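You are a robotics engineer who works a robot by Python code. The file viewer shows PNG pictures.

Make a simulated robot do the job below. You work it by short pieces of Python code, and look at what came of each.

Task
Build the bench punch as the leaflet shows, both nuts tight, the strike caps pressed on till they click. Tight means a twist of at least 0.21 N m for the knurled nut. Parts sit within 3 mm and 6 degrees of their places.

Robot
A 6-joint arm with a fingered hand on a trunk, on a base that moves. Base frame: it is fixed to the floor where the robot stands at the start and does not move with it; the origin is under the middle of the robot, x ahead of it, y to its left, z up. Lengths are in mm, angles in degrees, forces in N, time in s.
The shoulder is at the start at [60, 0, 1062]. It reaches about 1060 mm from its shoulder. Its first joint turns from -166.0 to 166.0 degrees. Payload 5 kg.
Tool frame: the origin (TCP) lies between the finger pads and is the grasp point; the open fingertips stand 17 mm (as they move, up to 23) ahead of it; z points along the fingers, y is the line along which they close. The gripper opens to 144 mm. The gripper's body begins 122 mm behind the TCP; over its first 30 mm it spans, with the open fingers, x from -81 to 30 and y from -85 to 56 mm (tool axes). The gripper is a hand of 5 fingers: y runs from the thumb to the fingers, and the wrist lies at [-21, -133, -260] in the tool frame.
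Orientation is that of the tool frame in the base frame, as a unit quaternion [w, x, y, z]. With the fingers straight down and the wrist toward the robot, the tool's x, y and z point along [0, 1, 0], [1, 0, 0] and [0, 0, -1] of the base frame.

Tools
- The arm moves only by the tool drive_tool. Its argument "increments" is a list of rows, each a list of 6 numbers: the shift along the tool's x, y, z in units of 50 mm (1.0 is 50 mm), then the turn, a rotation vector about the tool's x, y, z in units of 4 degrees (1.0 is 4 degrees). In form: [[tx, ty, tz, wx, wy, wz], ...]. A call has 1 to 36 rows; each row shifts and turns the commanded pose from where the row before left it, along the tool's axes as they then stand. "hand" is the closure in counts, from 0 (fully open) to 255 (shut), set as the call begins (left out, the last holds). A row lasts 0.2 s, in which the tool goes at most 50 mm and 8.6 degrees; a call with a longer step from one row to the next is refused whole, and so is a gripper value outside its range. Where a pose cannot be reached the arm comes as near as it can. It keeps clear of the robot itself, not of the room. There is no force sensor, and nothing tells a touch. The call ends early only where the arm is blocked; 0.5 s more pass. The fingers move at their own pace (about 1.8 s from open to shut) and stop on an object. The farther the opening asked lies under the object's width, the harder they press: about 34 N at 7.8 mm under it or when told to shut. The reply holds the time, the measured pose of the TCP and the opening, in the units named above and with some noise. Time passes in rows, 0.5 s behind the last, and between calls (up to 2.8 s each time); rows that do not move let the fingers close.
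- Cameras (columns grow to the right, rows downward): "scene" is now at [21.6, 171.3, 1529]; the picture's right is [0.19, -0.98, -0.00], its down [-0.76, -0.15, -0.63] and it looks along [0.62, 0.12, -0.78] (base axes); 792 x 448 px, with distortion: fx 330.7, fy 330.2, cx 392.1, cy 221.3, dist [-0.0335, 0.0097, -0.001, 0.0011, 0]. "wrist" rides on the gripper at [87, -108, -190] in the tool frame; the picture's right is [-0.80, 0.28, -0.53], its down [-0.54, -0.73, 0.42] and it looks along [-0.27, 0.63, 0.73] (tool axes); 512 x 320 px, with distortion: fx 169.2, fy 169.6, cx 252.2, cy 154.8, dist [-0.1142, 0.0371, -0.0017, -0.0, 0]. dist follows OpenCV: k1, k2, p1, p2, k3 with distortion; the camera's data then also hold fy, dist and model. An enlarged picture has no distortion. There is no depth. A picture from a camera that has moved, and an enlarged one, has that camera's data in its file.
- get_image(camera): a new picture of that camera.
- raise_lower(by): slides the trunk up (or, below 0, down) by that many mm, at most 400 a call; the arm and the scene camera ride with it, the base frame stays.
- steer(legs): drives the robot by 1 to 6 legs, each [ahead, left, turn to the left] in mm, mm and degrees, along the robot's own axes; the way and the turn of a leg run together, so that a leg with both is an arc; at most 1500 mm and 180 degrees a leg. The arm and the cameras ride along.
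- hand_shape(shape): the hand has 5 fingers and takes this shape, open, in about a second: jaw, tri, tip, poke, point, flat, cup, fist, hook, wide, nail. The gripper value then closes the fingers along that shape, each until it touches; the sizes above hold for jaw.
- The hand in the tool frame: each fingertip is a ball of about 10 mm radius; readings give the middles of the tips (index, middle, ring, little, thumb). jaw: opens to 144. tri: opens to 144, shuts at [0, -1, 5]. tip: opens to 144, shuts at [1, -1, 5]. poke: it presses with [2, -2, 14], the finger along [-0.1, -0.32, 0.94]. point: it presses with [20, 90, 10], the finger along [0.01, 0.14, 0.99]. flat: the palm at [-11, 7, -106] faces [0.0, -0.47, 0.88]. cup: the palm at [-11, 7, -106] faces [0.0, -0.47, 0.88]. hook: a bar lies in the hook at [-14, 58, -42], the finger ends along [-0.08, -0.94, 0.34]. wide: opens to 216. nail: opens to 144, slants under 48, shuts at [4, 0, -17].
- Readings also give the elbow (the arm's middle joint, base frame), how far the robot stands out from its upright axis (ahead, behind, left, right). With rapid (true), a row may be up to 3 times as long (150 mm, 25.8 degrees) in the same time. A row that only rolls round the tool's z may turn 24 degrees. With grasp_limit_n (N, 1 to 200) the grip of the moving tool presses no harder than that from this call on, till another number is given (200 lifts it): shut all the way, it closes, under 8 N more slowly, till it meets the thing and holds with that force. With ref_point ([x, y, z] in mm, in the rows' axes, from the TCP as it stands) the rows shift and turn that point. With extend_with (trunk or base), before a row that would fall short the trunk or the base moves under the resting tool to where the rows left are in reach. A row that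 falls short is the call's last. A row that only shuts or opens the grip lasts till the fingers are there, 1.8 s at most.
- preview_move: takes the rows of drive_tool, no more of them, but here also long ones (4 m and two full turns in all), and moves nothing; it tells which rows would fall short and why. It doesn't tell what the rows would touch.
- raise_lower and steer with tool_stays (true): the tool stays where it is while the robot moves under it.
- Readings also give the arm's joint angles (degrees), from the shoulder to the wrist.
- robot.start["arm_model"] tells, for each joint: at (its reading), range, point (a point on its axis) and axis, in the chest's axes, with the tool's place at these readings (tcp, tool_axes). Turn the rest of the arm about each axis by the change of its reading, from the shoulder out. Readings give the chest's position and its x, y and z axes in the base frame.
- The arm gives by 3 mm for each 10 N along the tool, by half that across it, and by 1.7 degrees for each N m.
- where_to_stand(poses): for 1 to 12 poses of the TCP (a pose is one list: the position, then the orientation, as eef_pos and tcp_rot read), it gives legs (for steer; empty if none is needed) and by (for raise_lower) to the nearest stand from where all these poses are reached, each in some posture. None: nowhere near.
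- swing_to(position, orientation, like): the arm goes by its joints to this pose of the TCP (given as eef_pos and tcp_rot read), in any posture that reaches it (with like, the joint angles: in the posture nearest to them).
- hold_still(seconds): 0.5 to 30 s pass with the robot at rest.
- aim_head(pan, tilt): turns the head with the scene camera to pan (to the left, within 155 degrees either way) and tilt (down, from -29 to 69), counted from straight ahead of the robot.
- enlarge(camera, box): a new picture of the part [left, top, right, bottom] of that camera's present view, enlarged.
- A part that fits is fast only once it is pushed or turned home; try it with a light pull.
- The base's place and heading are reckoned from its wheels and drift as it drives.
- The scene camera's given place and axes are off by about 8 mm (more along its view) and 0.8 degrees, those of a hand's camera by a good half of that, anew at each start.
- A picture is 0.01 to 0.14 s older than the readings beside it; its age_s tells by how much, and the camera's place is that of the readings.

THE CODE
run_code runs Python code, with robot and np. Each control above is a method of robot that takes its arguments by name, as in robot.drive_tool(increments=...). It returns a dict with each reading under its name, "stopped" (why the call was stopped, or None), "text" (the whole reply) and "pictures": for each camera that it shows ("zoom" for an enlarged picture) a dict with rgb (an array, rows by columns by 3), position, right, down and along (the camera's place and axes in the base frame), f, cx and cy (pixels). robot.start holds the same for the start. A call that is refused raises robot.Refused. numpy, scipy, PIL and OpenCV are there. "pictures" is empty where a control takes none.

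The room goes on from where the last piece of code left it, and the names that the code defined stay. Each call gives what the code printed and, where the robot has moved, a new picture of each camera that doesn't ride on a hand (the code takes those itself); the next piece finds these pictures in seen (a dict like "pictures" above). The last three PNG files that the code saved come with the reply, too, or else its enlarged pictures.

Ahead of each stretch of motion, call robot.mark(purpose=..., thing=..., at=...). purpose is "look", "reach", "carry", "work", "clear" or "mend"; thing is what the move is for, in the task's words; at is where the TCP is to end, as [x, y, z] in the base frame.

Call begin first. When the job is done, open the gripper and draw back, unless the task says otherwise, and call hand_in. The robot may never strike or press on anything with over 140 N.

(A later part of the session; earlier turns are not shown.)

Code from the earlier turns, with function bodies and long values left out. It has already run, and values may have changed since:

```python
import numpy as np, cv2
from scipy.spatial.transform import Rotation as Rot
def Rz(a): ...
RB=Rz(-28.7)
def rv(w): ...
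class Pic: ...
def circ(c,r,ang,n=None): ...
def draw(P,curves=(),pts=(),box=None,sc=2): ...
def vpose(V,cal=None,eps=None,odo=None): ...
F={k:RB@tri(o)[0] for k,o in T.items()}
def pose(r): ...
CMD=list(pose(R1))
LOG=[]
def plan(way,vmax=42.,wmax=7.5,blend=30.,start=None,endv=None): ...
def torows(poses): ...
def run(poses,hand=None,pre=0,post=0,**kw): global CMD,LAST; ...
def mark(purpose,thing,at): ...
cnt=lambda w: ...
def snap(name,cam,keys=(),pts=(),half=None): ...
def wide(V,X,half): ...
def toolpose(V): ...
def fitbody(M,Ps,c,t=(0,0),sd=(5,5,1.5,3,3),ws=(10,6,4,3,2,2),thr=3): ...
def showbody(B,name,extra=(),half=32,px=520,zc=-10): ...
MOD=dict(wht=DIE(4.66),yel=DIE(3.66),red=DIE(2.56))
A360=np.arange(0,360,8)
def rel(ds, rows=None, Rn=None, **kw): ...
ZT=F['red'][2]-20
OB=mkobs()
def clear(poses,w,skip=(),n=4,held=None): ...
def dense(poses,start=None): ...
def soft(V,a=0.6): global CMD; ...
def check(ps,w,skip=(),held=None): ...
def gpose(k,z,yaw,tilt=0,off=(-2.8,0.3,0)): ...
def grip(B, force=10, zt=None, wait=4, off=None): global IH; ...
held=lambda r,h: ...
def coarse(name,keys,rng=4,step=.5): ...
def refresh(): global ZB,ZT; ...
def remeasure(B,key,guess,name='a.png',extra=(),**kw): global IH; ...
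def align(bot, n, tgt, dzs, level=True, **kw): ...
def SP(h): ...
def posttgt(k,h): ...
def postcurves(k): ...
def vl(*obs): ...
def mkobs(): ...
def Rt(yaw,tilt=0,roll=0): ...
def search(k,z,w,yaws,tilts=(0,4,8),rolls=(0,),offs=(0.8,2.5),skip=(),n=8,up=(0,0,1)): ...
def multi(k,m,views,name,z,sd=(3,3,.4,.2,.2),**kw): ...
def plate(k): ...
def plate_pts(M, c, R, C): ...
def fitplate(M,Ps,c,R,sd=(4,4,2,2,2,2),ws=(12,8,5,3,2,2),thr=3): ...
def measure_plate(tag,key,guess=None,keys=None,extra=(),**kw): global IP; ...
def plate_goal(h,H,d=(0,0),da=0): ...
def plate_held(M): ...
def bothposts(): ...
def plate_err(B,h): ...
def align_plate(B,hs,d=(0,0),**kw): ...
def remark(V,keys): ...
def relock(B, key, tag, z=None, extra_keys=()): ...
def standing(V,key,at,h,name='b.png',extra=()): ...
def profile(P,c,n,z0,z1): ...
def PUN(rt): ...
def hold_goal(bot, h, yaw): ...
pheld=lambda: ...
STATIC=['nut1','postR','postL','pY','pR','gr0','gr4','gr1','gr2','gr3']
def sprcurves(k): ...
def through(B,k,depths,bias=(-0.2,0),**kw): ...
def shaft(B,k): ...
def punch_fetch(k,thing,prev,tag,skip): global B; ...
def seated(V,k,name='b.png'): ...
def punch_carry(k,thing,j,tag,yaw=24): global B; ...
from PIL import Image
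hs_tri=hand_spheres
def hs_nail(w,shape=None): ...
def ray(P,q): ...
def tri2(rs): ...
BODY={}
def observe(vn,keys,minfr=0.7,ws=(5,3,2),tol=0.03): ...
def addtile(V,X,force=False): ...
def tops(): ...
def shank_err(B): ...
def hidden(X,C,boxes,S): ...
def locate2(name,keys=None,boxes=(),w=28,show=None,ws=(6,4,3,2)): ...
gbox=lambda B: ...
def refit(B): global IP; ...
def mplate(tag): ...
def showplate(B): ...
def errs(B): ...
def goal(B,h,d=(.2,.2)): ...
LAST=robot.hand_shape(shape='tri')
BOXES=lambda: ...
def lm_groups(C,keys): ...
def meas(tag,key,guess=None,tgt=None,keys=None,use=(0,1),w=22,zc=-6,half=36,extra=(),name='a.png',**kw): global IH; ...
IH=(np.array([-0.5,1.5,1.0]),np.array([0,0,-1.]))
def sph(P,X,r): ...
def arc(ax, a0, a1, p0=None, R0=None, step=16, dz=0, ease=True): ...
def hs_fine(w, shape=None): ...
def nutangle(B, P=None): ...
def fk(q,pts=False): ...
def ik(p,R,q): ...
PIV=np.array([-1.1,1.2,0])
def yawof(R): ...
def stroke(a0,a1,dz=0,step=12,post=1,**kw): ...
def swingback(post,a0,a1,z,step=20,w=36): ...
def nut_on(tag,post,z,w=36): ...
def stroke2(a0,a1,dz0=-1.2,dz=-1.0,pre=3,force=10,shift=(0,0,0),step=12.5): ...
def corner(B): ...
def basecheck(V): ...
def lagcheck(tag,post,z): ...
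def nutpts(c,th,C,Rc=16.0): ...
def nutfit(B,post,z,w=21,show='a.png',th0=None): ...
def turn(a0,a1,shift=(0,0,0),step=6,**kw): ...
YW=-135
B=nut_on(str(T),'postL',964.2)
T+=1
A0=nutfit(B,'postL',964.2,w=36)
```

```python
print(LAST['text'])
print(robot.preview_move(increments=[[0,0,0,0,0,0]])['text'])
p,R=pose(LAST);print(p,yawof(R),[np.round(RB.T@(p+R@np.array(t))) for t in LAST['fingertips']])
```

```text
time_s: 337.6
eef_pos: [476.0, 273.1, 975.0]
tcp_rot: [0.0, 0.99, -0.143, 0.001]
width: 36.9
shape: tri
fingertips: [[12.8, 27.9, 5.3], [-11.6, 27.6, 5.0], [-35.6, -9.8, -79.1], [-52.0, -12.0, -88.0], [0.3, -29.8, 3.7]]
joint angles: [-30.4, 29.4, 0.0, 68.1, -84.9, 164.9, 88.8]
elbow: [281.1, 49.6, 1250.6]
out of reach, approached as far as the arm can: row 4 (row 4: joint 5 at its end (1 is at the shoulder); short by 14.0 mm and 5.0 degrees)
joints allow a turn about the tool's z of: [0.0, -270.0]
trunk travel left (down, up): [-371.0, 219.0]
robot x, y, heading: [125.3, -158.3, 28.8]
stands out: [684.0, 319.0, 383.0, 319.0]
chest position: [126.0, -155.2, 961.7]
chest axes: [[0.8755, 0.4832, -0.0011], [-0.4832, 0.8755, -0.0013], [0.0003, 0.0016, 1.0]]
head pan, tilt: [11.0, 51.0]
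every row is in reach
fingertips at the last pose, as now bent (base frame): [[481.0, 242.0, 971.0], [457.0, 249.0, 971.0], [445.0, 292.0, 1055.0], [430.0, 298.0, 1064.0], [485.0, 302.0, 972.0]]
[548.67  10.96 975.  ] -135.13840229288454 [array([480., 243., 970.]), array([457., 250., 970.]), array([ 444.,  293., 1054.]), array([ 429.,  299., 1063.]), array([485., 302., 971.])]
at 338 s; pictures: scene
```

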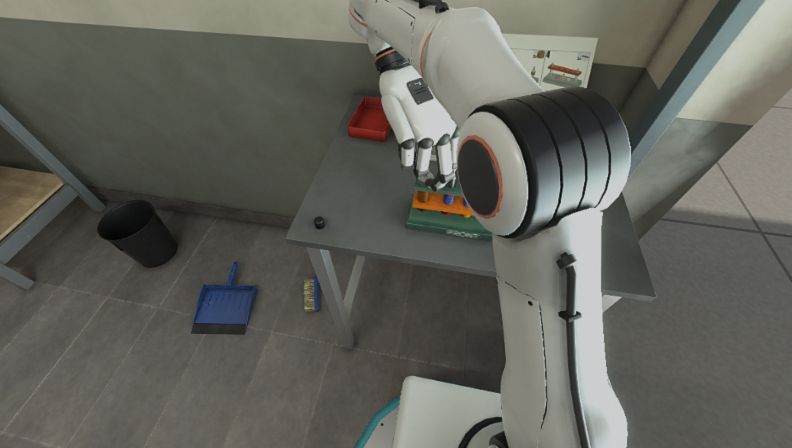

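```python
p,R=toolpose(B['Vw']);CMD=[p,R]
def swingback(post,a0,a1,z,step=20,w=36,pre=2,lead=((0,12),(5,23),(13,28)),go=True):
    p,R=CMD;zt=p[2]+lead[-1][1];sg=np.sign(a1-a0);Re=Rt(a1);pe=np.r_[F[post][:2],z]-Re@PIV
    roll=lambda Q,a:Q@Rz(-a);n=len(lead)
    ps=[(np.r_[p[:2]+(F[post][:2]-p[:2])*i/(n-1),p[2]+h],roll(R,a*sg)) for i,(a,h) in enumerate(lead)]
    d=(a1-a0)-(lead[-1][0]+13)*sg;N=int(np.ceil(abs(d)/step+.4));wt=np.ones(N);wt[0]=wt[-1]=.8;Q=ps[-1][1]
    ps+=[(ps[-1][0],roll(Q,d*x)) for x in np.cumsum(wt)/wt.sum()]
    ps+=[(np.r_[pe[:2],zt-5],roll(Re,-5*sg)),(pe+[0,0,10],roll(Re,-1*sg)),(pe+[0,0,2.5],Re),(pe,Re)]
    t=robot.preview_move(increments=torows(ps))['text'].split('\n')[0];c=clear(dense(ps),w,skip=[post,post+'s','lL','lR'],n=2);print(len(ps),c,t)
    assert t.startswith('every') and min(v for k,v in c if k!='grIn')>4
    mark('reach','knurled nut',ps[-1][0]);return run(ps,hand=cnt(w),pre=pre,post=1)
swingback('postL',yawof(R),58,966.5,pre=0,lead=((5,3),(13,11),(21,20)))
B=nut_on(str(T),'postL',964.2);T+=1;A0=nutfit(B,'postL',964.2,w=36);print(basecheck(B['Vs']))
```

```text
16 [('grIn', 2.2), ('P1', 7.4)] every row is in reach
t 341.5 tcp [543.47  10.62 966.4 ] yaw 58.0 err [-2.21 -0.08 -0.1 ] [ 0.3  -0.17 -0.02] width 37.0 stopped None q [-11.4, -6.0, 0.0, 114.3, 19.7, 58.0, -79.9]
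   tips [[12.8, 27.9, 5.3], [-11.6, 27.6, 5.0], [-35.6, -9.8, -79.1], [-52.0, -12.0, -88.0], [0.3, -29.8, 3.7]]
W119 eps [-0.67  0.55 -0.14 -0.06  0.17 -0.16] 14 groups, inliers 0.48
S119 eps [ 0.57  1.06  0.72 -0.04  0.1  -0.1 ] 18 groups, inliers 0.65
tool [543.39   9.84 966.8 ] vs cmd [-2.29 -0.85  0.3 ] | top [547.09  11.09 964.73] tilt [-0.06 -0.04] inl [0.62, 0.81] sd [0.09 0.03 0.11 0.15 0.19] | in hand [-2.47  3.02  2.08]
bottom - target [ -0.14  -0.03 -13.43]  top - target [-0.16 -0.04  2.57]
height from scene alone -0.43 [0.81] corner [(np.float64(12.0), np.float64(0.1)), (np.float64(11.6), np.float64(0.09))]
  nut angle 12.2 z 964.27 r 16.15 [(np.float64(12.2), 175.0, 274), (np.float64(12.2), 174.0, 274), (np.float64(12.2), 173.0, 274), (np.float64(11.2), 172.0, 267)]
(array([-0.29, -0.15, -0.  ]), np.float64(-89.32), [(327, 0.65), (431, 0.61), (494, 0.6), (412, 0.6)])
at 342 s; pictures: scene, a.png
```

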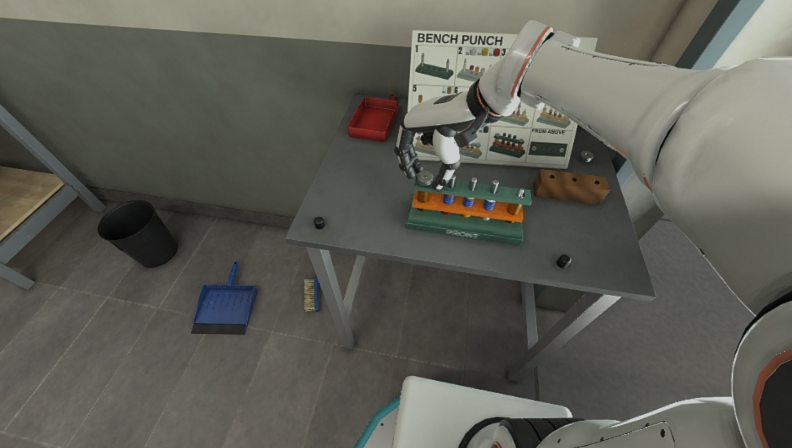

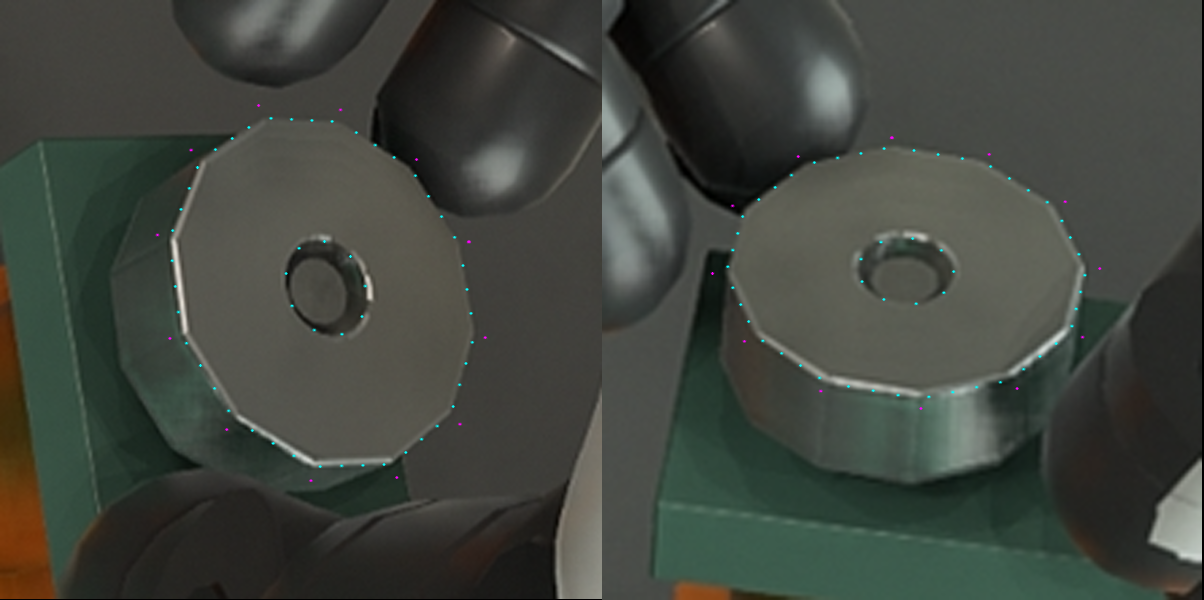

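```python
soft(B['Vw'],1.0);p,R=CMD;d=IH[0]-np.array([-1.0,1.5,1.6]);print(d)
mark('work','knurled nut',p+R@d);run([(p+R@d,R)],post=4,hand=255,grasp_limit_n=18)
YW=58
for i in range(5):
    turn(YW,YW-15,step=6);YW-=15
    B=lagcheck(str(T),'postL',964.3);T+=1;A1=nutfit(B,'postL',964.3);dA=(A0-A1+6)%30-6;A0=A1;bc=basecheck(B['Vs']);print('  nut turned %.1f of 15'%dA,bc[:2])
    if dA<9 or abs(bc[1]+89.35)>.5: break
```

```text
[-1.47  1.52  0.48]
t 343.0 tcp [544.88  10.07 966.1 ] yaw 58.0 err [-0.57 -0.27 -0.22] [ 0.06 -0.11  0.14] width 23.1 stopped None q [-11.4, -5.7, 0.0, 114.1, 19.8, 57.9, -80.0]
   tips [[12.4, 21.1, 4.6], [-12.1, 20.9, 4.4], [-35.0, -10.1, -85.0], [-51.1, -10.0, -94.2], [-1.5, -21.5, 4.0]]
t 344.3 tcp [543.99  12.61 965.7 ] yaw 43.5 err [-1.4   1.85 -0.62] [ 0.17 -0.32  0.63] width 22.4 stopped None q [-14.9, -9.9, 0.0, 118.3, 14.1, 47.2, -56.3]
   tips [[12.3, 20.2, 4.4], [-12.7, 21.6, 5.3], [-35.7, -5.4, -92.5], [-53.4, -7.3, -99.9], [-5.6, -21.3, 4.1]]
W120 eps [ 0.26 -0.23  0.98 -0.01  0.18 -0.15] 15 groups, inliers 0.46
S120 eps [ 0.6   1.39  0.6  -0.06  0.09 -0.1 ] 18 groups, inliers 0.61
tool [544.66  10.88 965.82] vs cmd [-0.72  0.11 -0.5 ] | top [547.59  10.99 964.02] tilt [-0.24  0.01] inl [0.53, 0.61] sd [0.14 0.03 0.16 0.17 0.22] | in hand [-1.93  2.18  1.81]
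bottom - target [  0.41  -0.14 -14.13]  top - target [ 0.34 -0.14  1.87]
  corner [(np.float64(9.8), np.float64(0.06)), (np.float64(7.9), np.float64(0.07))] yaw 43.4 corner in hand 26.4 base shift by cameras [-0.06  0.09 -0.1 ]
  nut angle 11.3 z 964.48 r 16.08 [(np.float64(11.3), 102.0, 187), (np.float64(11.3), 102.0, 188), (np.float64(9.4), 99.0, 177), (np.float64(13.0), 97.0, 189)]
  nut turned 0.9 of 15 (array([-0.35, -0.07, -0.  ]), np.float64(-89.3))
at 344 s; pictures: scene, a.png
```

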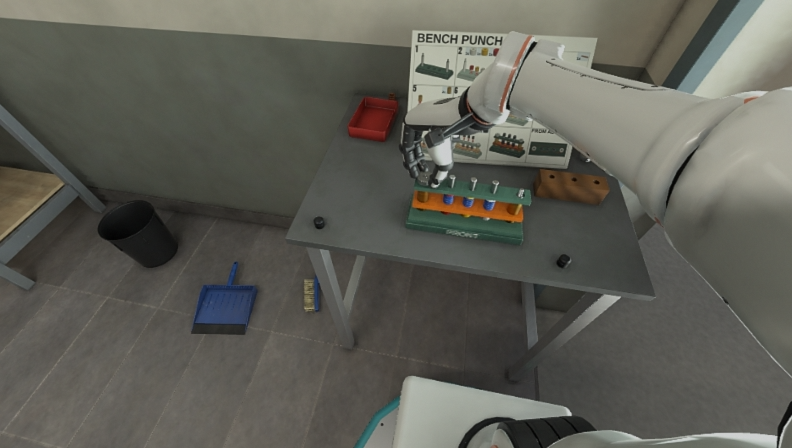

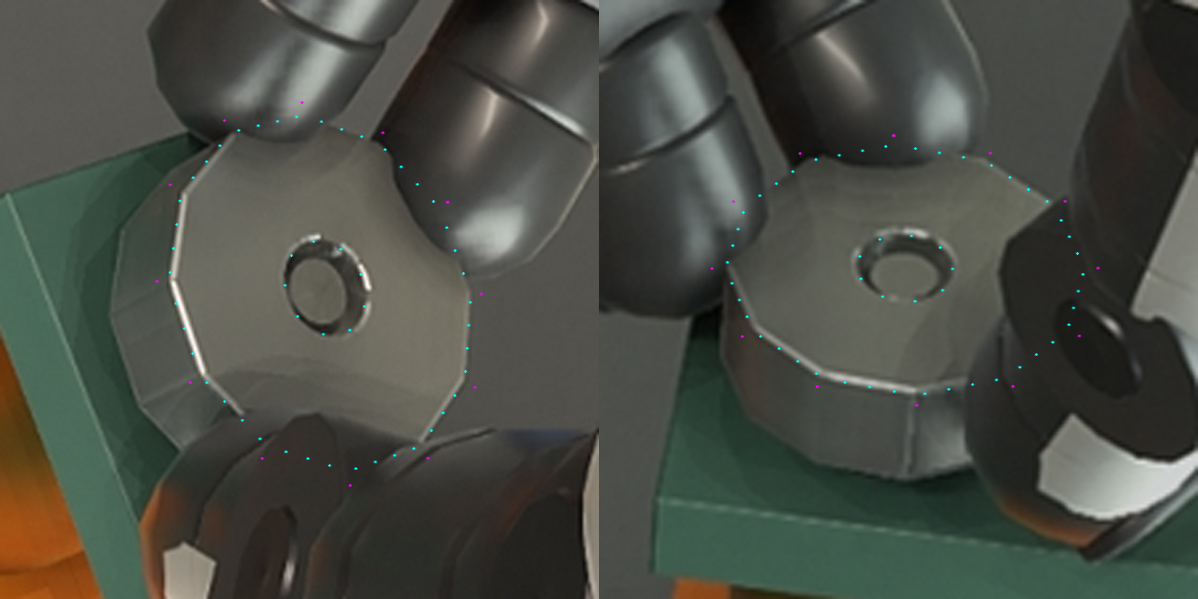

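```python
turn(YW,YW-10,step=4.5);YW-=10
B=lagcheck(str(T),'postL',964.3);T+=1;A1=nutfit(B,'postL',964.3);dA=(A0-A1+6)%30-6;A0=A1;bc=basecheck(B['Vs']);print('  nut turned %.1f of 10'%dA,bc[:2])
```

```text
t 345.4 tcp [545.63  11.03 966.1 ] yaw 33.5 err [ 0.22 -0.02 -0.22] [ 0.15 -0.32  0.7 ] width 21.2 stopped None q [-17.9, -11.9, 0.0, 120.1, 5.1, 42.1, -36.3]
   tips [[12.3, 20.2, 4.4], [-12.7, 21.6, 5.3], [-35.7, -5.4, -92.5], [-53.4, -7.3, -99.9], [-4.5, -21.6, 4.7]]
W121 eps [ 1.35 -0.1  -0.82 -0.02  0.21 -0.  ] 17 groups, inliers 0.45
S121 eps [ 0.63  1.45  0.61 -0.06  0.1  -0.1 ] 18 groups, inliers 0.62
tool [545.33  10.21 966.19] vs cmd [-0.08 -0.84 -0.13] | top [547.25  11.02 964.33] tilt [-0.06 -0.06] inl [0.55, 0.49] sd [0.13 0.03 0.16 0.17 0.22] | in hand [-0.4   2.04  1.87]
bottom - target [  0.02  -0.1  -13.82]  top - target [ 0.   -0.11  2.18]
  corner [(np.float64(7.4), np.float64(0.05)), (np.float64(1.4), np.float64(0.03))] yaw 33.7 corner in hand 3.7 base shift by cameras [-0.06  0.1  -0.1 ]
  nut angle 4.8 z 964.61 r 16.08 [(np.float64(4.8), 102.0, 174), (np.float64(4.1), 100.0, 171), (np.float64(4.0), 99.0, 171), (np.float64(23.2), 57.0, 167)]
  nut turned 6.5 of 10 (array([-0.39, -0.08, -0.  ]), np.float64(-89.29))
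at 345 s; pictures: scene, a.png
```

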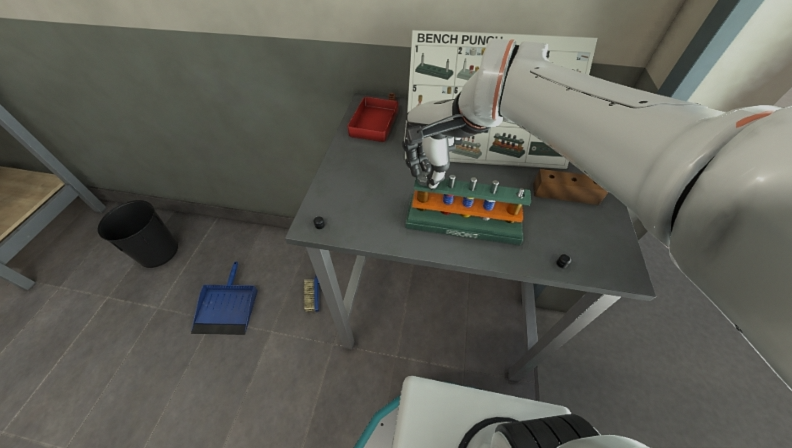

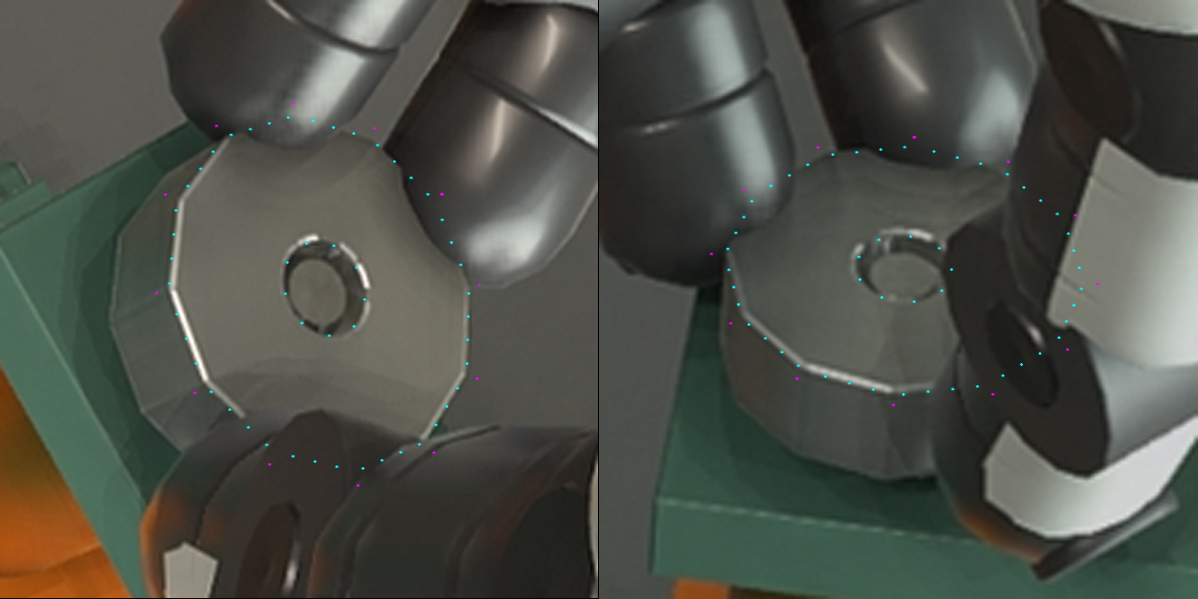

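```python
turn(YW,YW-12,step=5);YW-=12
B=lagcheck(str(T),'postL',964.3);T+=1;A1=nutfit(B,'postL',964.3);dA=(A0-A1+6)%30-6;A0=A1;bc=basecheck(B['Vs']);print('  nut turned %.1f of 12'%dA,bc[:2])
```

```text
t 346.6 tcp [545.62  10.81 966.3 ] yaw 21.9 err [ 0.12 -0.57 -0.02] [ 0.07 -0.07  1.06] width 20.7 stopped None q [-22.1, -13.1, 0.0, 121.1, -10.8, 40.1, -9.6]
   tips [[14.0, 19.8, 5.9], [-12.7, 21.6, 5.3], [-35.7, -5.4, -92.5], [-53.4, -7.3, -99.9], [-3.1, -21.8, 4.5]]
W122 eps [ 1.26  0.87  0.1   0.03  0.15 -0.09] 17 groups, inliers 0.49
S122 eps [ 0.49  1.41  0.66 -0.07  0.09 -0.1 ] 17 groups, inliers 0.64
tool [545.45  10.15 966.29] vs cmd [-0.05 -1.23 -0.04] | top [547.05  11.06 964.65] tilt [ 0.05 -0.05] inl [0.63, 0.44] sd [0.1  0.03 0.13 0.19 0.21] | in hand [0.24 1.82 1.64]
bottom - target [ -0.21  -0.06 -13.5 ]  top - target [-0.19 -0.07  2.5 ]
  corner [(np.float64(25.8), np.float64(0.09)), (np.float64(24.5), np.float64(0.04))] yaw 21.7 corner in hand 4.1 base shift by cameras [-0.07  0.09 -0.1 ]
  nut angle 26.1 z 964.62 r 16.07 [(np.float64(26.1), 89.0, 146), (np.float64(24.9), 88.0, 148), (np.float64(25.5), 80.0, 147), (np.float64(25.3), 80.0, 146)]
  nut turned 8.6 of 12 (array([-0.41, -0.08, -0.  ]), np.float64(-89.28))
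at 347 s; pictures: scene, a.png
```

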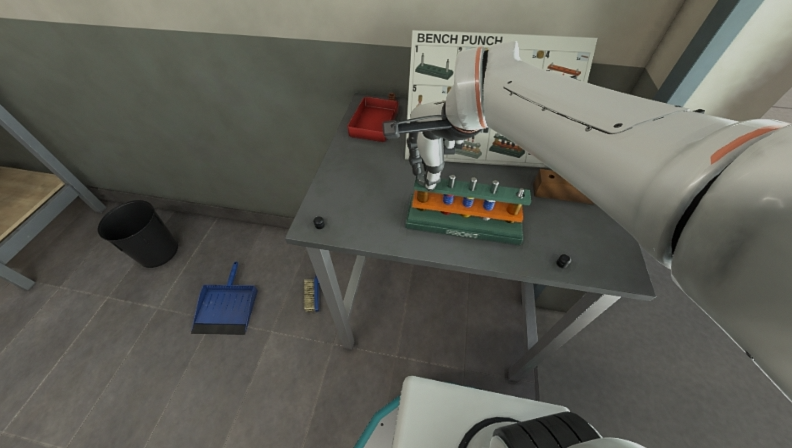

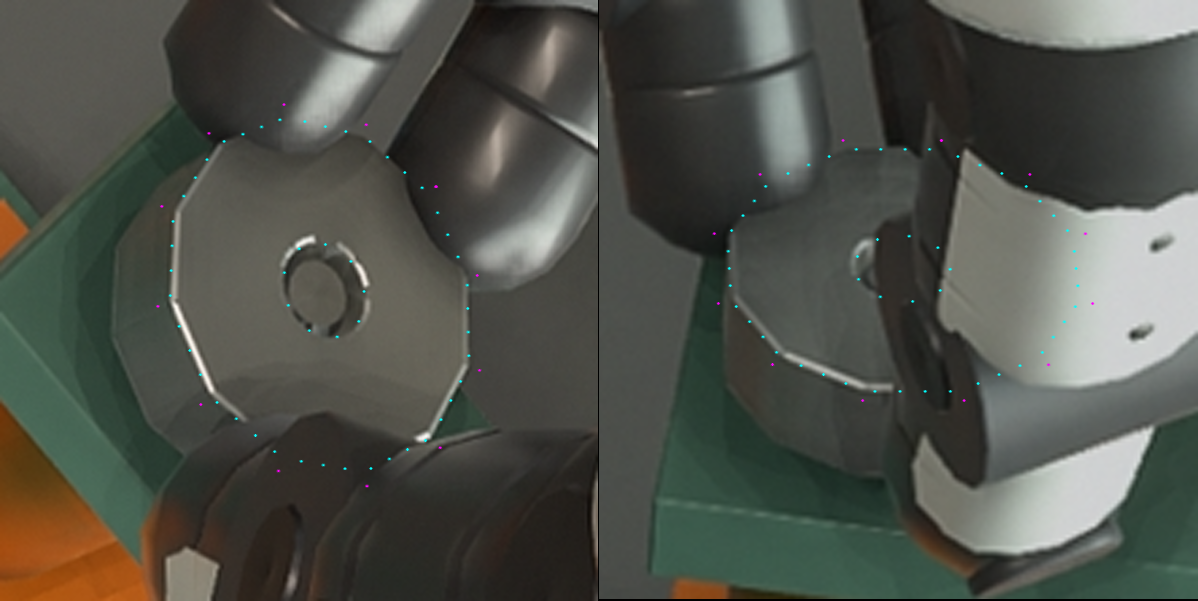

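```python
OB['nL']=('cyl',F['postL'][:2].copy(),16.2,ZT,964.6)
hand_spheres=hs_tri
print({k:OB[k] for k in ('frame','side','wall','nut2','cap3')})
search('nut2',ZT+17.5,41,range(-45,31,5),tilts=(-3,0,3),rolls=(-3,0,3),offs=(1.5,),n=16)
print([ (np.round(l[0],1),round(yawof(l[1]))) for l in LOG if l[0][0]>720 and l[0][1]<-300])
```

```text
{'frame': ('box', array([ 828, -496, 1000]), array([  29,   25, 1000]), array([[1., 0., 0.],
       [0., 1., 0.],
       [0., 0., 1.]])), 'side': ('box', array([ 920, -585, 1000]), array([ 120,   80, 1000]), array([[1., 0., 0.],
       [0., 1., 0.],
       [0., 0., 1.]])), 'wall': ('box', array([1132,    0, 1000]), array([ 100,  900, 1000]), array([[1., 0., 0.],
       [0., 1., 0.],
       [0., 0., 1.]])), 'nut2': ('cyl', array([ 825.62, -388.65]), 16, np.float64(842.3647883126349), np.float64(858.4312370368303)), 'cap3': ('cyl', array([ 969.12, -371.4 ]), 11, np.float64(842.3647883126349), np.float64(863.8639486895926))}
(10, -3, -3, 1.5, [('frame', 10.5), ('leaf', 14.3), ('side', 44.5)])
(5, -3, -3, 1.5, [('frame', 10.1), ('leaf', 16.9), ('side', 44.0)])
(5, 0, -3, 1.5, [('frame', 9.5), ('leaf', 16.8), ('side', 43.5)])
(5, 3, -3, 1.5, [('frame', 8.9), ('leaf', 17.3), ('side', 42.9)])
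(10, 0, -3, 1.5, [('frame', 8.9), ('leaf', 14.8), ('side', 42.9)])
(10, 3, -3, 1.5, [('frame', 7.6), ('leaf', 16.1), ('side', 41.6)])
(0, 3, -3, 1.5, [('frame', 7.3), ('leaf', 18.6), ('side', 41.3)])
(-40, 3, -3, 1.5, [('leaf', 7.2), ('frame', 7.3), ('side', 41.3)])
(0, -3, -3, 1.5, [('frame', 7.2), ('leaf', 19.7), ('side', 41.2)])
(0, 0, -3, 1.5, [('frame', 7.2), ('leaf', 18.9), ('side', 41.2)])
(15, -3, -3, 1.5, [('frame', 7.1), ('leaf', 11.9), ('side', 40.6)])
(15, 0, -3, 1.5, [('frame', 7.1), ('leaf', 13.1), ('side', 40.1)])
(-5, 3, -3, 1.5, [('frame', 6.0), ('leaf', 20.1), ('side', 40.0)])
(-35, 3, -3, 1.5, [('frame', 5.8), ('leaf', 11.2), ('side', 39.8)])
(-5, 0, -3, 1.5, [('frame', 5.4), ('leaf', 21.1), ('side', 39.4)])
(-10, 3, -3, 1.5, [('frame', 5.1), ('leaf', 21.7), ('side', 39.1)])
[(array([ 906.2, -381.1,  888.3]), -18), (array([ 906.7, -381. ,  860.1]), -18), (array([ 906.7, -381. ,  860.1]), -18), (array([ 763.5, -410.3,  869.4]), -38), (array([ 764.1, -410.5,  868.8]), -38)]
at 347 s; pictures: none, as the robot has not moved
```

```python
search('nut2',ZT+18,41,range(-10,21,3),tilts=(-3,0),rolls=(-3,-4.5,-6),offs=(1.5,),n=10)
g,R=np.r_[F['nut2'][:2],ZT+18.3],Rt(5,0,-4);g=g-R@np.array([-0.7,1.5,0]);p=CMD[0]
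way=[(np.r_[p[:2],1008],None),(np.array([600,-200,1012.]),R),(np.array([715,-368,975.]),R),(np.array([805,-376,925.]),R),(g+[0,4,32],R)]
psN=plan(way,blend=25,vmax=42)
check(psN,41,skip=['nL','postLs','postL','lL','grIn'])
for q,Q in psN[5:]+[(g,R)]: print(np.round(q),clear([(q,Q)],41,n=3))
```

```text
(-1, -3, -6, 1.5, [('frame', 13.5), ('leaf', 13.6), ('side', 47.4)])
(5, -3, -4.5, 1.5, [('frame', 13.5), ('leaf', 13.6), ('side', 47.4)])
(5, 0, -4.5, 1.5, [('frame', 12.9), ('leaf', 13.4), ('side', 46.9)])
(-1, 0, -6, 1.5, [('leaf', 12.6), ('frame', 13.7), ('side', 47.7)])
(-4, 0, -6, 1.5, [('frame', 12.3), ('leaf', 14.0), ('side', 46.3)])
(8, 0, -4.5, 1.5, [('leaf', 12.2), ('frame', 14.0), ('side', 48.0)])
(8, -3, -4.5, 1.5, [('leaf', 12.0), ('frame', 15.3), ('side', 49.3)])
(2, -3, -6, 1.5, [('leaf', 11.9), ('frame', 15.2), ('side', 49.2)])
(-4, -3, -6, 1.5, [('frame', 11.8), ('leaf', 15.3), ('side', 45.8)])
(2, -3, -4.5, 1.5, [('frame', 11.7), ('leaf', 15.2), ('side', 45.7)])
16 rows; clearance [('leaf', 12.8), ('frame', 16.5), ('P2', 19.8), ('P3', 20.2)] | every row is in reach
[ 594. -178. 1012.] [('postRs', 34.5), ('grIn', 46.8), ('postR', 49.7)]
[ 610. -215. 1009.] [('grIn', 48.8), ('postRs', 50.8), ('postR', 60.1)]
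[ 633. -249. 1001.] [('grIn', 68.9), ('postRs', 81.8), ('lR', 84.9)]
[ 656. -282.  994.] [('block', 84.8), ('grIn', 101.2), ('lR', 116.6)]
[ 679. -316.  987.] [('block', 77.4), ('leaf', 98.0), ('frame', 116.9)]
[ 702. -349.  979.] [('block', 70.9), ('frame', 76.6), ('leaf', 77.1)]
[ 733. -370.  965.] [('frame', 41.2), ('leaf', 47.4), ('block', 56.5)]
[ 769. -373.  945.] [('leaf', 17.8), ('frame', 27.7), ('block', 46.9)]
[ 804. -377.  923.] [('leaf', 12.8), ('frame', 23.8), ('nut2', 48.2)]
[ 819. -382.  901.] [('leaf', 14.4), ('frame', 18.6), ('nut2', 28.5)]
[ 824. -384.  893.] [('leaf', 13.7), ('frame', 16.5), ('nut2', 21.7)]
[ 824. -388.  861.] [('nut2', 3.6), ('frame', 12.5), ('leaf', 13.9)]
at 347 s; pictures: scene
```

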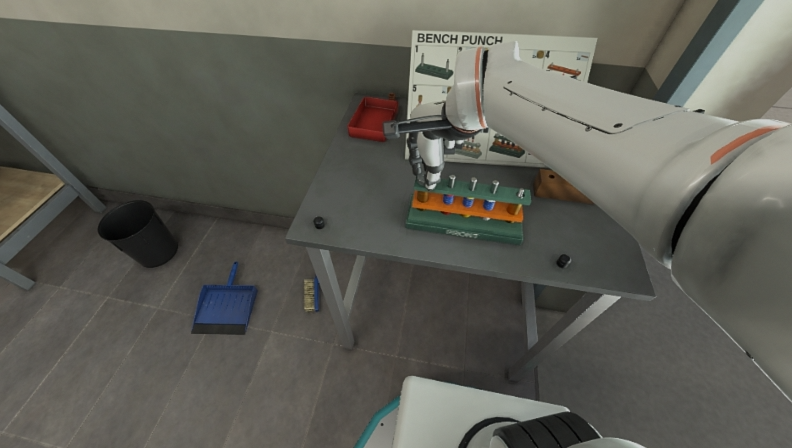

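```python
gN,RN=g,R
psN=plan(way[:3],blend=25,vmax=42)[:-2];psN+=plan(way[2:],blend=22,vmax=30,start=psN[-1])
check(psN,41,skip=['nL','postLs','postL','lL','grIn'])
mark('clear','knurled nut',CMD[0]);rel([[0,0,0]]*2,hand=cnt(42))
mark('reach','second knurled nut',gN);run(psN,post=2)
Vs=snap('S123','scene');Vw=snap('W123','wrist');T=124
Image.fromarray(Vw['full']['rgb']).resize((1024,640)).save('b.png')
P=wide(Vs,CMD[0]+[0,0,50],150);Image.fromarray(draw(P,[],sc=1.4)).save('c.png')
```

```text
17 rows; clearance [('leaf', 13.0), ('frame', 16.5), ('P2', 19.8), ('P3', 20.2)] | every row is in reach
t 348.9 tcp [545.37  11.17 965.4 ] yaw 21.3 err [-0.14 -0.2  -0.92] [-0.01 -0.15  0.48] width 41.3 stopped None q [-22.5, -12.9, 0.0, 121.0, -11.7, 40.1, -8.0]
   tips [[13.4, 30.1, 5.2], [-12.4, 31.0, 4.6], [-35.1, -10.6, -78.8], [-51.4, -11.8, -87.9], [-0.3, -32.8, 3.9]]
t 353.6 tcp [ 827.51 -382.02  892.4 ] yaw 5.1 err [ 3.45  2.06 -0.22] [ 0.01 -0.06  0.1 ] width 41.8 stopped None q [18.8, 33.3, 0.0, 73.6, 6.3, 44.9, -47.3]
   tips [[13.2, 30.9, 5.6], [-12.4, 31.0, 4.6], [-35.1, -10.6, -78.8], [-51.4, -11.8, -87.9], [-0.3, -32.8, 3.9]]
at 354 s; pictures: scene, b.png, c.png
```

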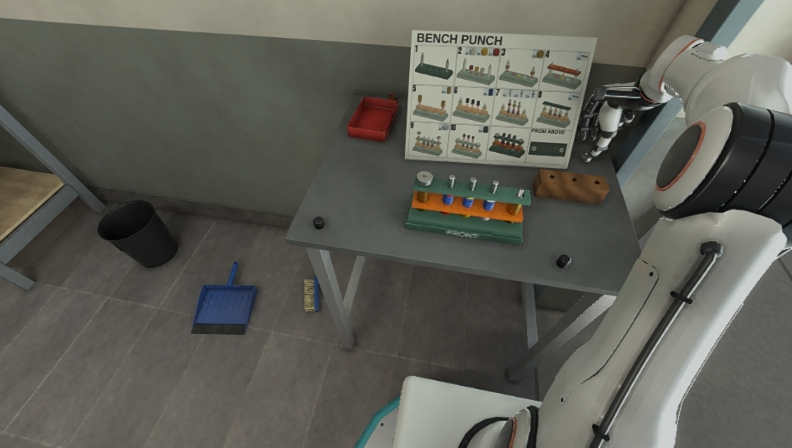

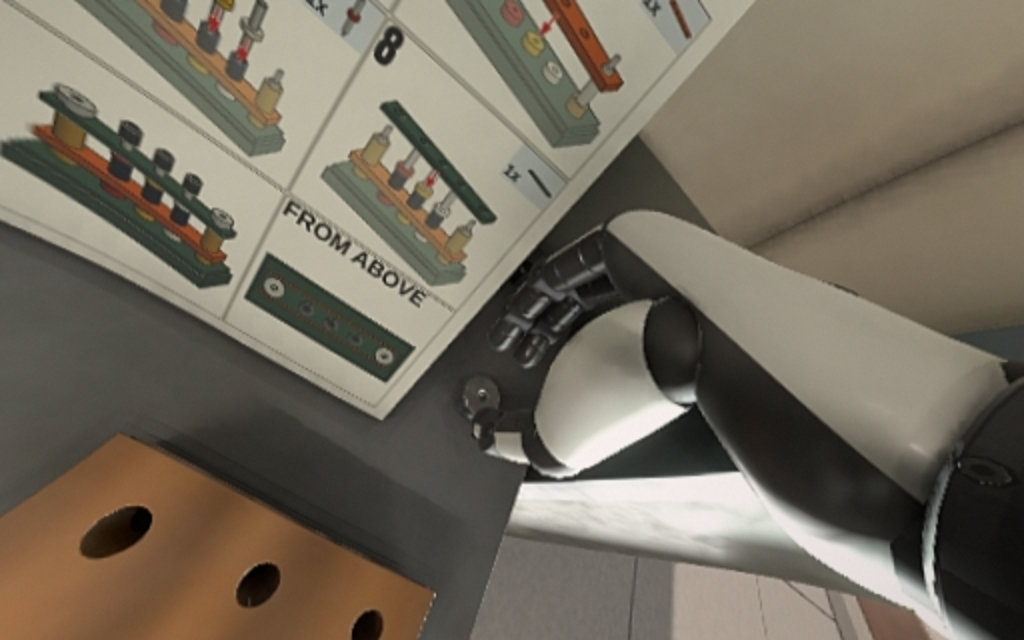

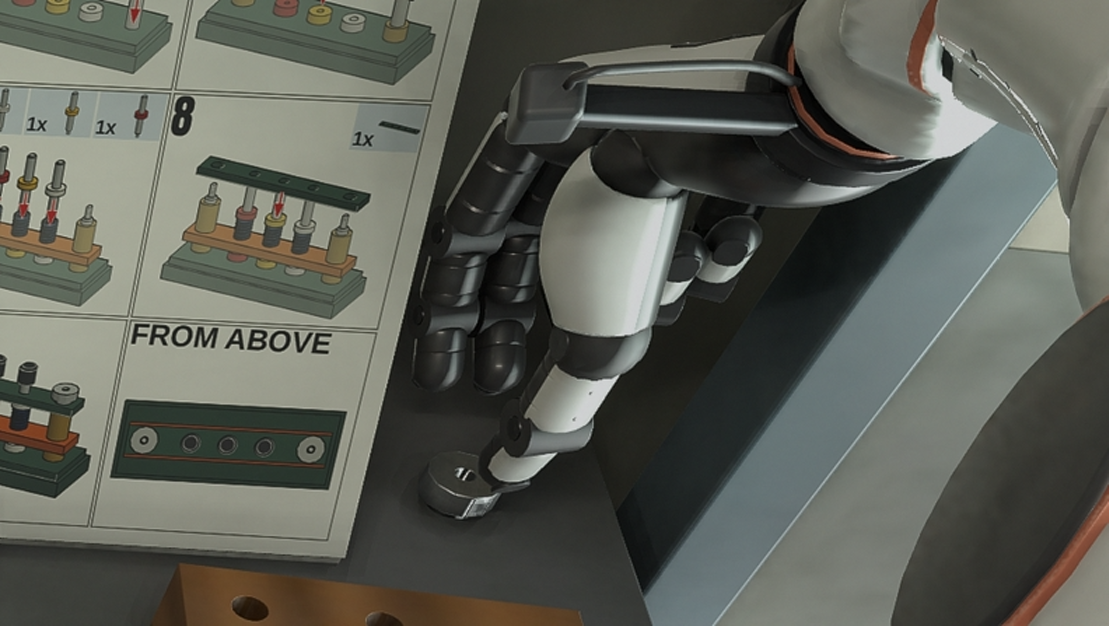

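```python
STATIC[:]=['postR','cap2','T1','T2','T3']
locate2('S123',boxes=BOXES(),w=41,ws=(12,9,6,4,3,2),quiet=True)
addtile(Vs,np.r_[F['postL'][:2],960],True);b={'Vw':Vw,'Vs':Vs,'Ps':[Pic(Vs['tiles'][-1],*vpose(Vs))]};nutfit(b,'postL',964.3,show='b.png')
bg=basecheck(Vs);print(bg)
for V in (Vw,Vs): addtile(V,F['nut2']-[0,0,5],True)
Ps=[Pic(V['tiles'][-1],*vpose(V)) for V in (Vw,Vs)]
bs=fitbody(MOD['nut'],Ps[1:],F['nut2'],sd=(3,3,.05,.1,.1));print('scene',bs['c']-F['nut2'],bs['inl'])
bw=fitbody(MOD['nut'],Ps[:1],F['nut2'],sd=(4,4,.05,.1,.1),ws=(16,10,6,4,3,2,2));p,R=toolpose(Vw);print('wrist',bw['c']-F['nut2'],bw['inl'],'tool-cmd',p-CMD[0])
bw['Ps']=Ps;showbody(bw,'a.png',half=36,zc=-5)
```

```text
S123 eps [ 0.59  1.38  0.59 -0.07  0.09 -0.09] 17 groups, inliers 0.61
  nut angle 25.4 z 964.70 r 16.20 [(np.float64(25.4), 95.0, 137), (np.float64(25.6), 93.0, 137), (np.float64(25.6), 93.0, 137), (np.float64(26.1), 88.0, 137)]
(array([-0.25, -0.13, -0.01]), np.float64(-89.27), [(332, 0.63), (423, 0.64), (495, 0.61), (409, 0.59)])
scene [-0.82 -0.22  0.  ] [0.49]
wrist [ 0.06 -0.32  0.01] [0.63] tool-cmd [2.07 0.92 0.97]
at 354 s; pictures: b.png, a.png
```

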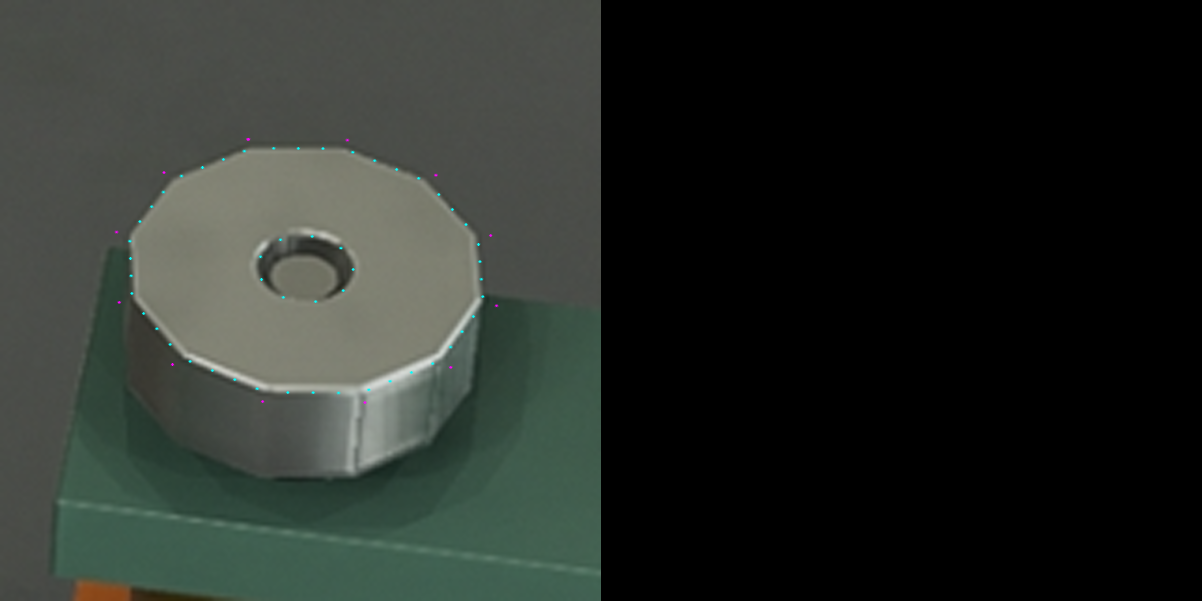

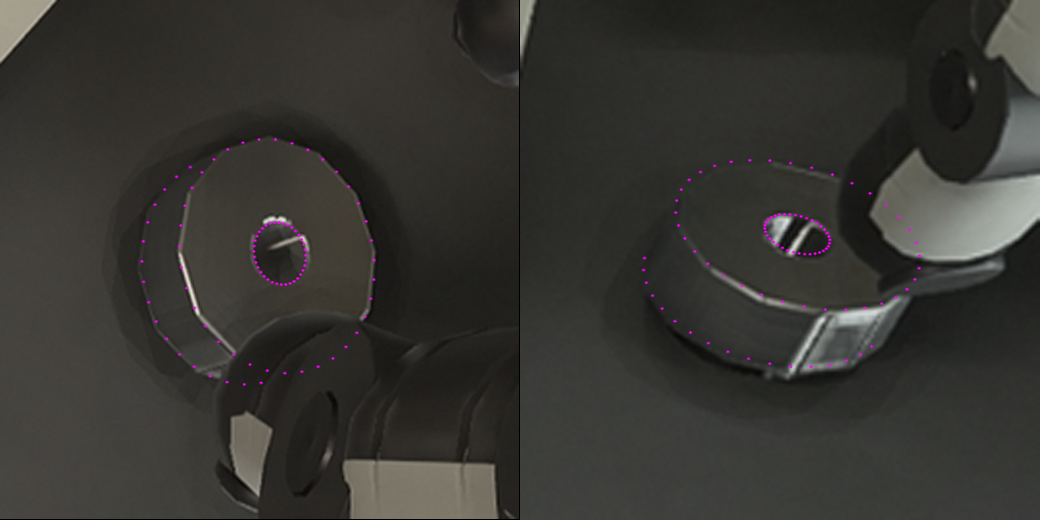

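```python
soft(Vw,1.0)
ps=plan([(gN+[0,0,18],RN),(gN,RN)],vmax=12,blend=8);check(ps,41)
mark('reach','second knurled nut',gN);run(ps,post=1)
Vw=snap('W124','wrist');addtile(Vw,F['nut2']-[0,0,5],True);Pw=Pic(Vw['tiles'][-1],*vpose(Vw));p,R=toolpose(Vw)
bw=fitbody(MOD['nut'],[Pw],F['nut2'],sd=(4,4,.05,.1,.1),ws=(16,10,6,4,3,2,2));print('wrist',bw['c']-F['nut2'],bw['inl'],'tool-cmd',p-CMD[0],'in hand',R.T@(bw['c']-p))
b2=fitbody(MOD['nut'],[Pw],bw['c'],sd=(3,3,1.5,3,3));print(b2['c']-F['nut2'],b2['t'],R.T@(b2['c']-p))
showbody(bw,'a.png',half=40,zc=-5,px=700);T=125
```

```text
4 rows; clearance [('nut2', 3.6), ('frame', 12.5), ('leaf', 12.9), ('side', 46.5)] | every row is in reach
t 354.7 tcp [ 825.9  -389.12  859.6 ] yaw 5.1 err [ 1.84 -1.04 -1.02] [-0.05  0.04  0.09] width 41.8 stopped None q [19.3, 34.9, 0.0, 75.8, 9.5, 40.9, -48.9]
   tips [[13.2, 30.9, 5.6], [-12.4, 31.0, 4.6], [-35.1, -10.6, -78.8], [-51.4, -11.8, -87.9], [-0.3, -32.8, 3.9]]
wrist [-0.47  0.59 -0.  ] [0.67] tool-cmd [ 1.09  0.16 -0.55] in hand [-0.02 -0.02  1.64]
[-0.88  0.89  0.65] [ 0.68 -0.39] [ 0.27 -0.4   0.96]
at 355 s; pictures: scene, a.png
```

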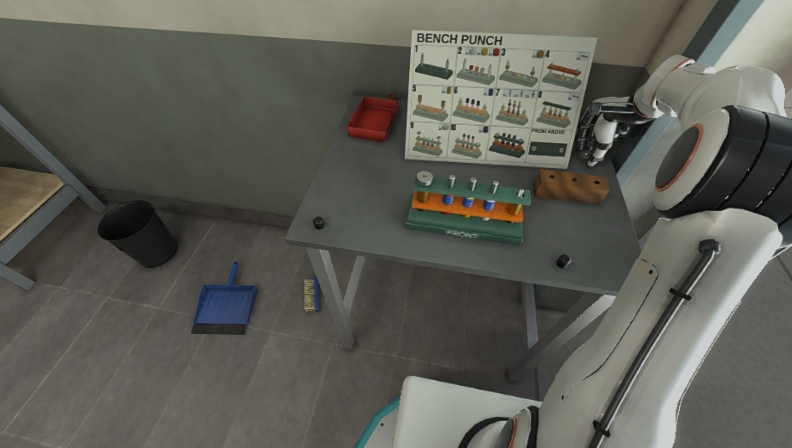

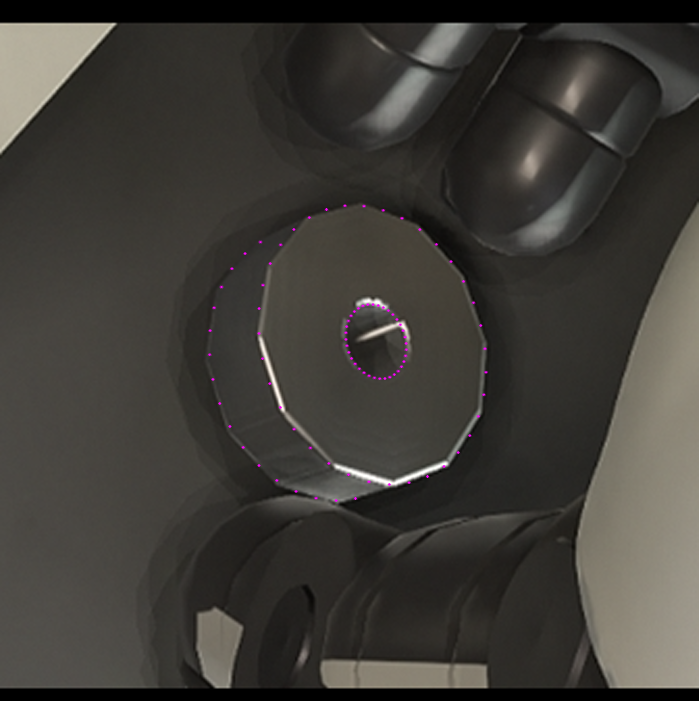

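```python
OBn2=OB.pop('nut2');soft(Vw,1.0);p,R0=CMD;p=p+R0@np.array([.8,-1.2,0])
IH=(np.array([-1.0,1.3,1.4]),R0.T@np.array([0,0,1.]))
g,R=hold_goal(F['postR']+[0,0,4],16,108)
ps=plan([(p+[0,2,28],None),(np.array([805,-376,925.]),None),(np.array([715,-368,975.]),None),(np.array([680,-330,990.]),None)],vmax=28,blend=20,start=(p,R0))[:-2]
ps+=plan([(np.array([620,-260,1005.]),Rt(52,0,-3)),(np.r_[g[:2],1008],R),(g,R)],blend=18,vmax=34,wmax=7.8,start=ps[-1])
print(len(ps),clear(dense(ps,start=(p,R0)),22,held=held(16,16),n=6),clear(dense(ps[:-3],start=(p,R0)),22,held=held(16,16)));t=robot.preview_move(increments=torows(ps))['text'].split('\n')[0];print(t)
assert t.startswith('every')
mark('reach','second knurled nut',p);run([(p,R0)],post=4,hand=255,grasp_limit_n=10)
assert 15<LAST['width']<32
mark('carry','second knurled nut',g);run(ps,post=2)
BODY['nL']={'c':[(0,4.25,'all'),(0,15.8,'all')],'l':[]};F['nL']=np.r_[F['postL'][:2],964.5];STATIC[:]=['postR','cap2','T1','T2','T3','nL']
B=meas(str(T),'nut',tgt=F['postR'],extra=[circ(F['postR'],4,A360[::2])],sd=(3,3,2,4,4));T+=1
```

```text
23 [('postRs', -4.0), ('grIn', 9.4), ('postR', 12.0), ('P3', 12.6), ('leaf', 12.9), ('frame', 13.3)] [('leaf', 12.9), ('frame', 13.3), ('postRs', 23.1), ('grIn', 33.1)]
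every row is in reach
t 356.2 tcp [ 823.96 -386.01  860.4 ] yaw 5.1 err [0.07 1.23 0.39] [-0.08 -0.03  0.04] width 23.5 stopped None q [19.2, 34.5, 0.0, 76.5, 9.6, 40.5, -48.9]
   tips [[11.6, 18.8, 6.0], [-11.8, 22.1, 5.9], [-34.8, -9.7, -81.9], [-51.0, -10.8, -91.5], [1.6, -22.8, 3.6]]
t 361.3 tcp [ 547.17 -180.43  982.6 ] yaw 108.0 err [-1.66  0.02 -0.95] [-0.22 -0.19  0.  ] width 21.9 stopped None q [12.5, 10.0, 0.0, 93.6, -4.7, 114.2, -162.5]
   tips [[11.6, 17.5, 5.1], [-12.9, 21.3, 5.9], [-36.5, -6.0, -93.1], [-52.1, -8.2, -99.7], [0.9, -22.7, 4.4]]
W125 eps [ 0.12  0.33  0.44 -0.12  0.08 -0.02] 10 groups, inliers 0.52
S125 eps [ 0.72  1.5   0.7  -0.09  0.1  -0.09] 18 groups, inliers 0.63
tool [ 548.16 -182.79  983.76] vs cmd [-0.67 -2.34  0.21] | top [ 551.21 -180.27  981.38] tilt [1.89 0.66] inl [0.51, 0.67] sd [0.03 0.03 0.04 0.21 0.23] | in hand [-3.5   1.47  2.62]
bottom - target [ 1.2  -1.58  3.16]  top - target [ 1.73 -1.4  19.15]
at 361 s; pictures: scene, a.png
```

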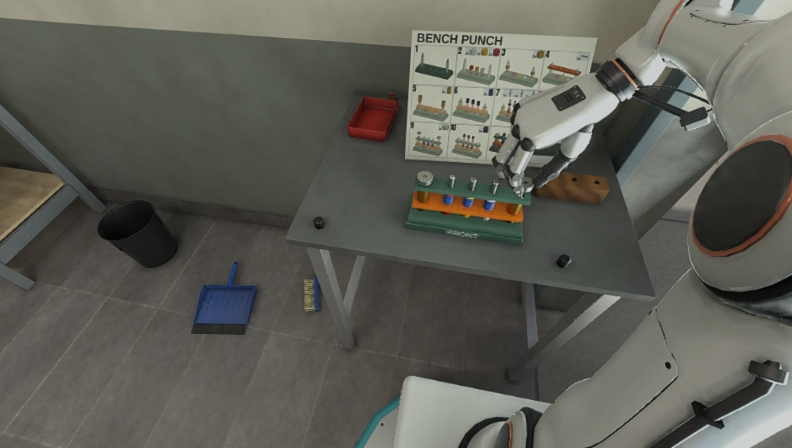

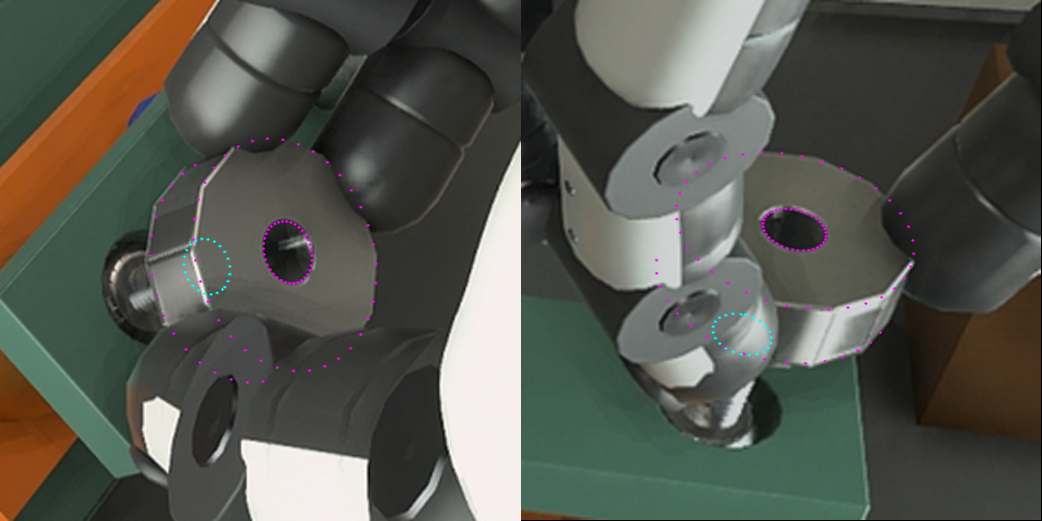

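```python
hand_spheres=hs_fine
soft(B['Vw'],0.6)
p,R=CMD;Q=Rot.from_rotvec(np.cross(B['n'],[0,0,1.])).as_matrix();pe=F['postR']+[0,0,-10.5]+Q@(p-B['bot']);print(clear([(pe,Q@R)],22,skip=['postR','postRs','lR']))
align(B['bot'],B['n'],F['postR'],[2.3,1.3],post=1)
B=meas(str(T),'nut',tgt=F['postR'],extra=[circ(F['postR'],4,A360[::2])],sd=(3,3,2,4,4));T+=1
if np.linalg.norm((B['bot']-F['postR'])[:2])<1.0 and np.linalg.norm(B['t'])<1.5:
    soft(B['Vw'],0.4);align(B['bot'],B['n'],F['postR'],[0,-1.8,-4],post=1)
    B=meas(str(T),'nut',tgt=F['postR'],extra=[circ(F['postR'],4,A360[::2])],sd=(3,3,2,4,4));T+=1
```

```text
[('grIn', 3.8), ('P3', 8.3), ('P3c', 22.6), ('s3', 30.4)]
t 362.0 tcp [ 545.   -178.79  980.8 ] yaw 107.9 err [-1.63  1.7  -0.91] [ 0.1  -0.02 -0.05] width 21.9 stopped None q [13.0, 8.5, 0.0, 95.8, -2.6, 112.1, -163.2]
   tips [[11.6, 17.5, 5.1], [-12.9, 21.3, 5.9], [-36.5, -6.0, -93.1], [-52.1, -8.2, -99.7], [0.9, -22.7, 4.4]]
W126 eps [-0.95 -0.49 -0.17 -0.07  0.14 -0.1 ] 10 groups, inliers 0.56
S126 eps [ 0.54  1.6   0.84 -0.09  0.1  -0.09] 18 groups, inliers 0.62
tool [ 546.16 -180.55  981.69] vs cmd [-0.47 -0.07 -0.02] | top [ 549.1  -178.25  979.87] tilt [ 0.19 -0.31] inl [0.53, 0.63] sd [0.03 0.03 0.04 0.2  0.25] | in hand [-3.3   1.29  2.17]
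bottom - target [-0.42  0.71  1.65]  top - target [-0.37  0.62 17.65]
t 362.9 tcp [ 545.09 -179.86  974.  ] yaw 108.0 err [-1.71  1.26 -2.06] [-0.09  0.09  0.06] width 22.3 stopped None q [12.8, 8.7, 0.0, 96.3, -2.4, 110.9, -162.9]
   tips [[11.6, 17.5, 5.1], [-12.1, 21.2, 4.6], [-36.5, -6.0, -93.1], [-52.1, -8.2, -99.7], [0.9, -22.7, 4.4]]
W127 eps [-0.17  0.23  1.54  0.    0.07 -0.07] 10 groups, inliers 0.55
S127 eps [ 0.71  1.68  0.73 -0.09  0.1  -0.1 ] 18 groups, inliers 0.62
tool [ 546.87 -182.    975.59] vs cmd [ 0.07 -0.87 -0.47] | top [ 549.97 -179.41  973.82] tilt [-0.49 -0.41] inl [0.44, 0.63] sd [0.04 0.03 0.04 0.24 0.26] | in hand [-3.55  1.52  2.12]
bottom - target [ 0.63 -0.42 -4.4 ]  top - target [ 0.5  -0.54 11.6 ]
at 363 s; pictures: scene, a.png
```

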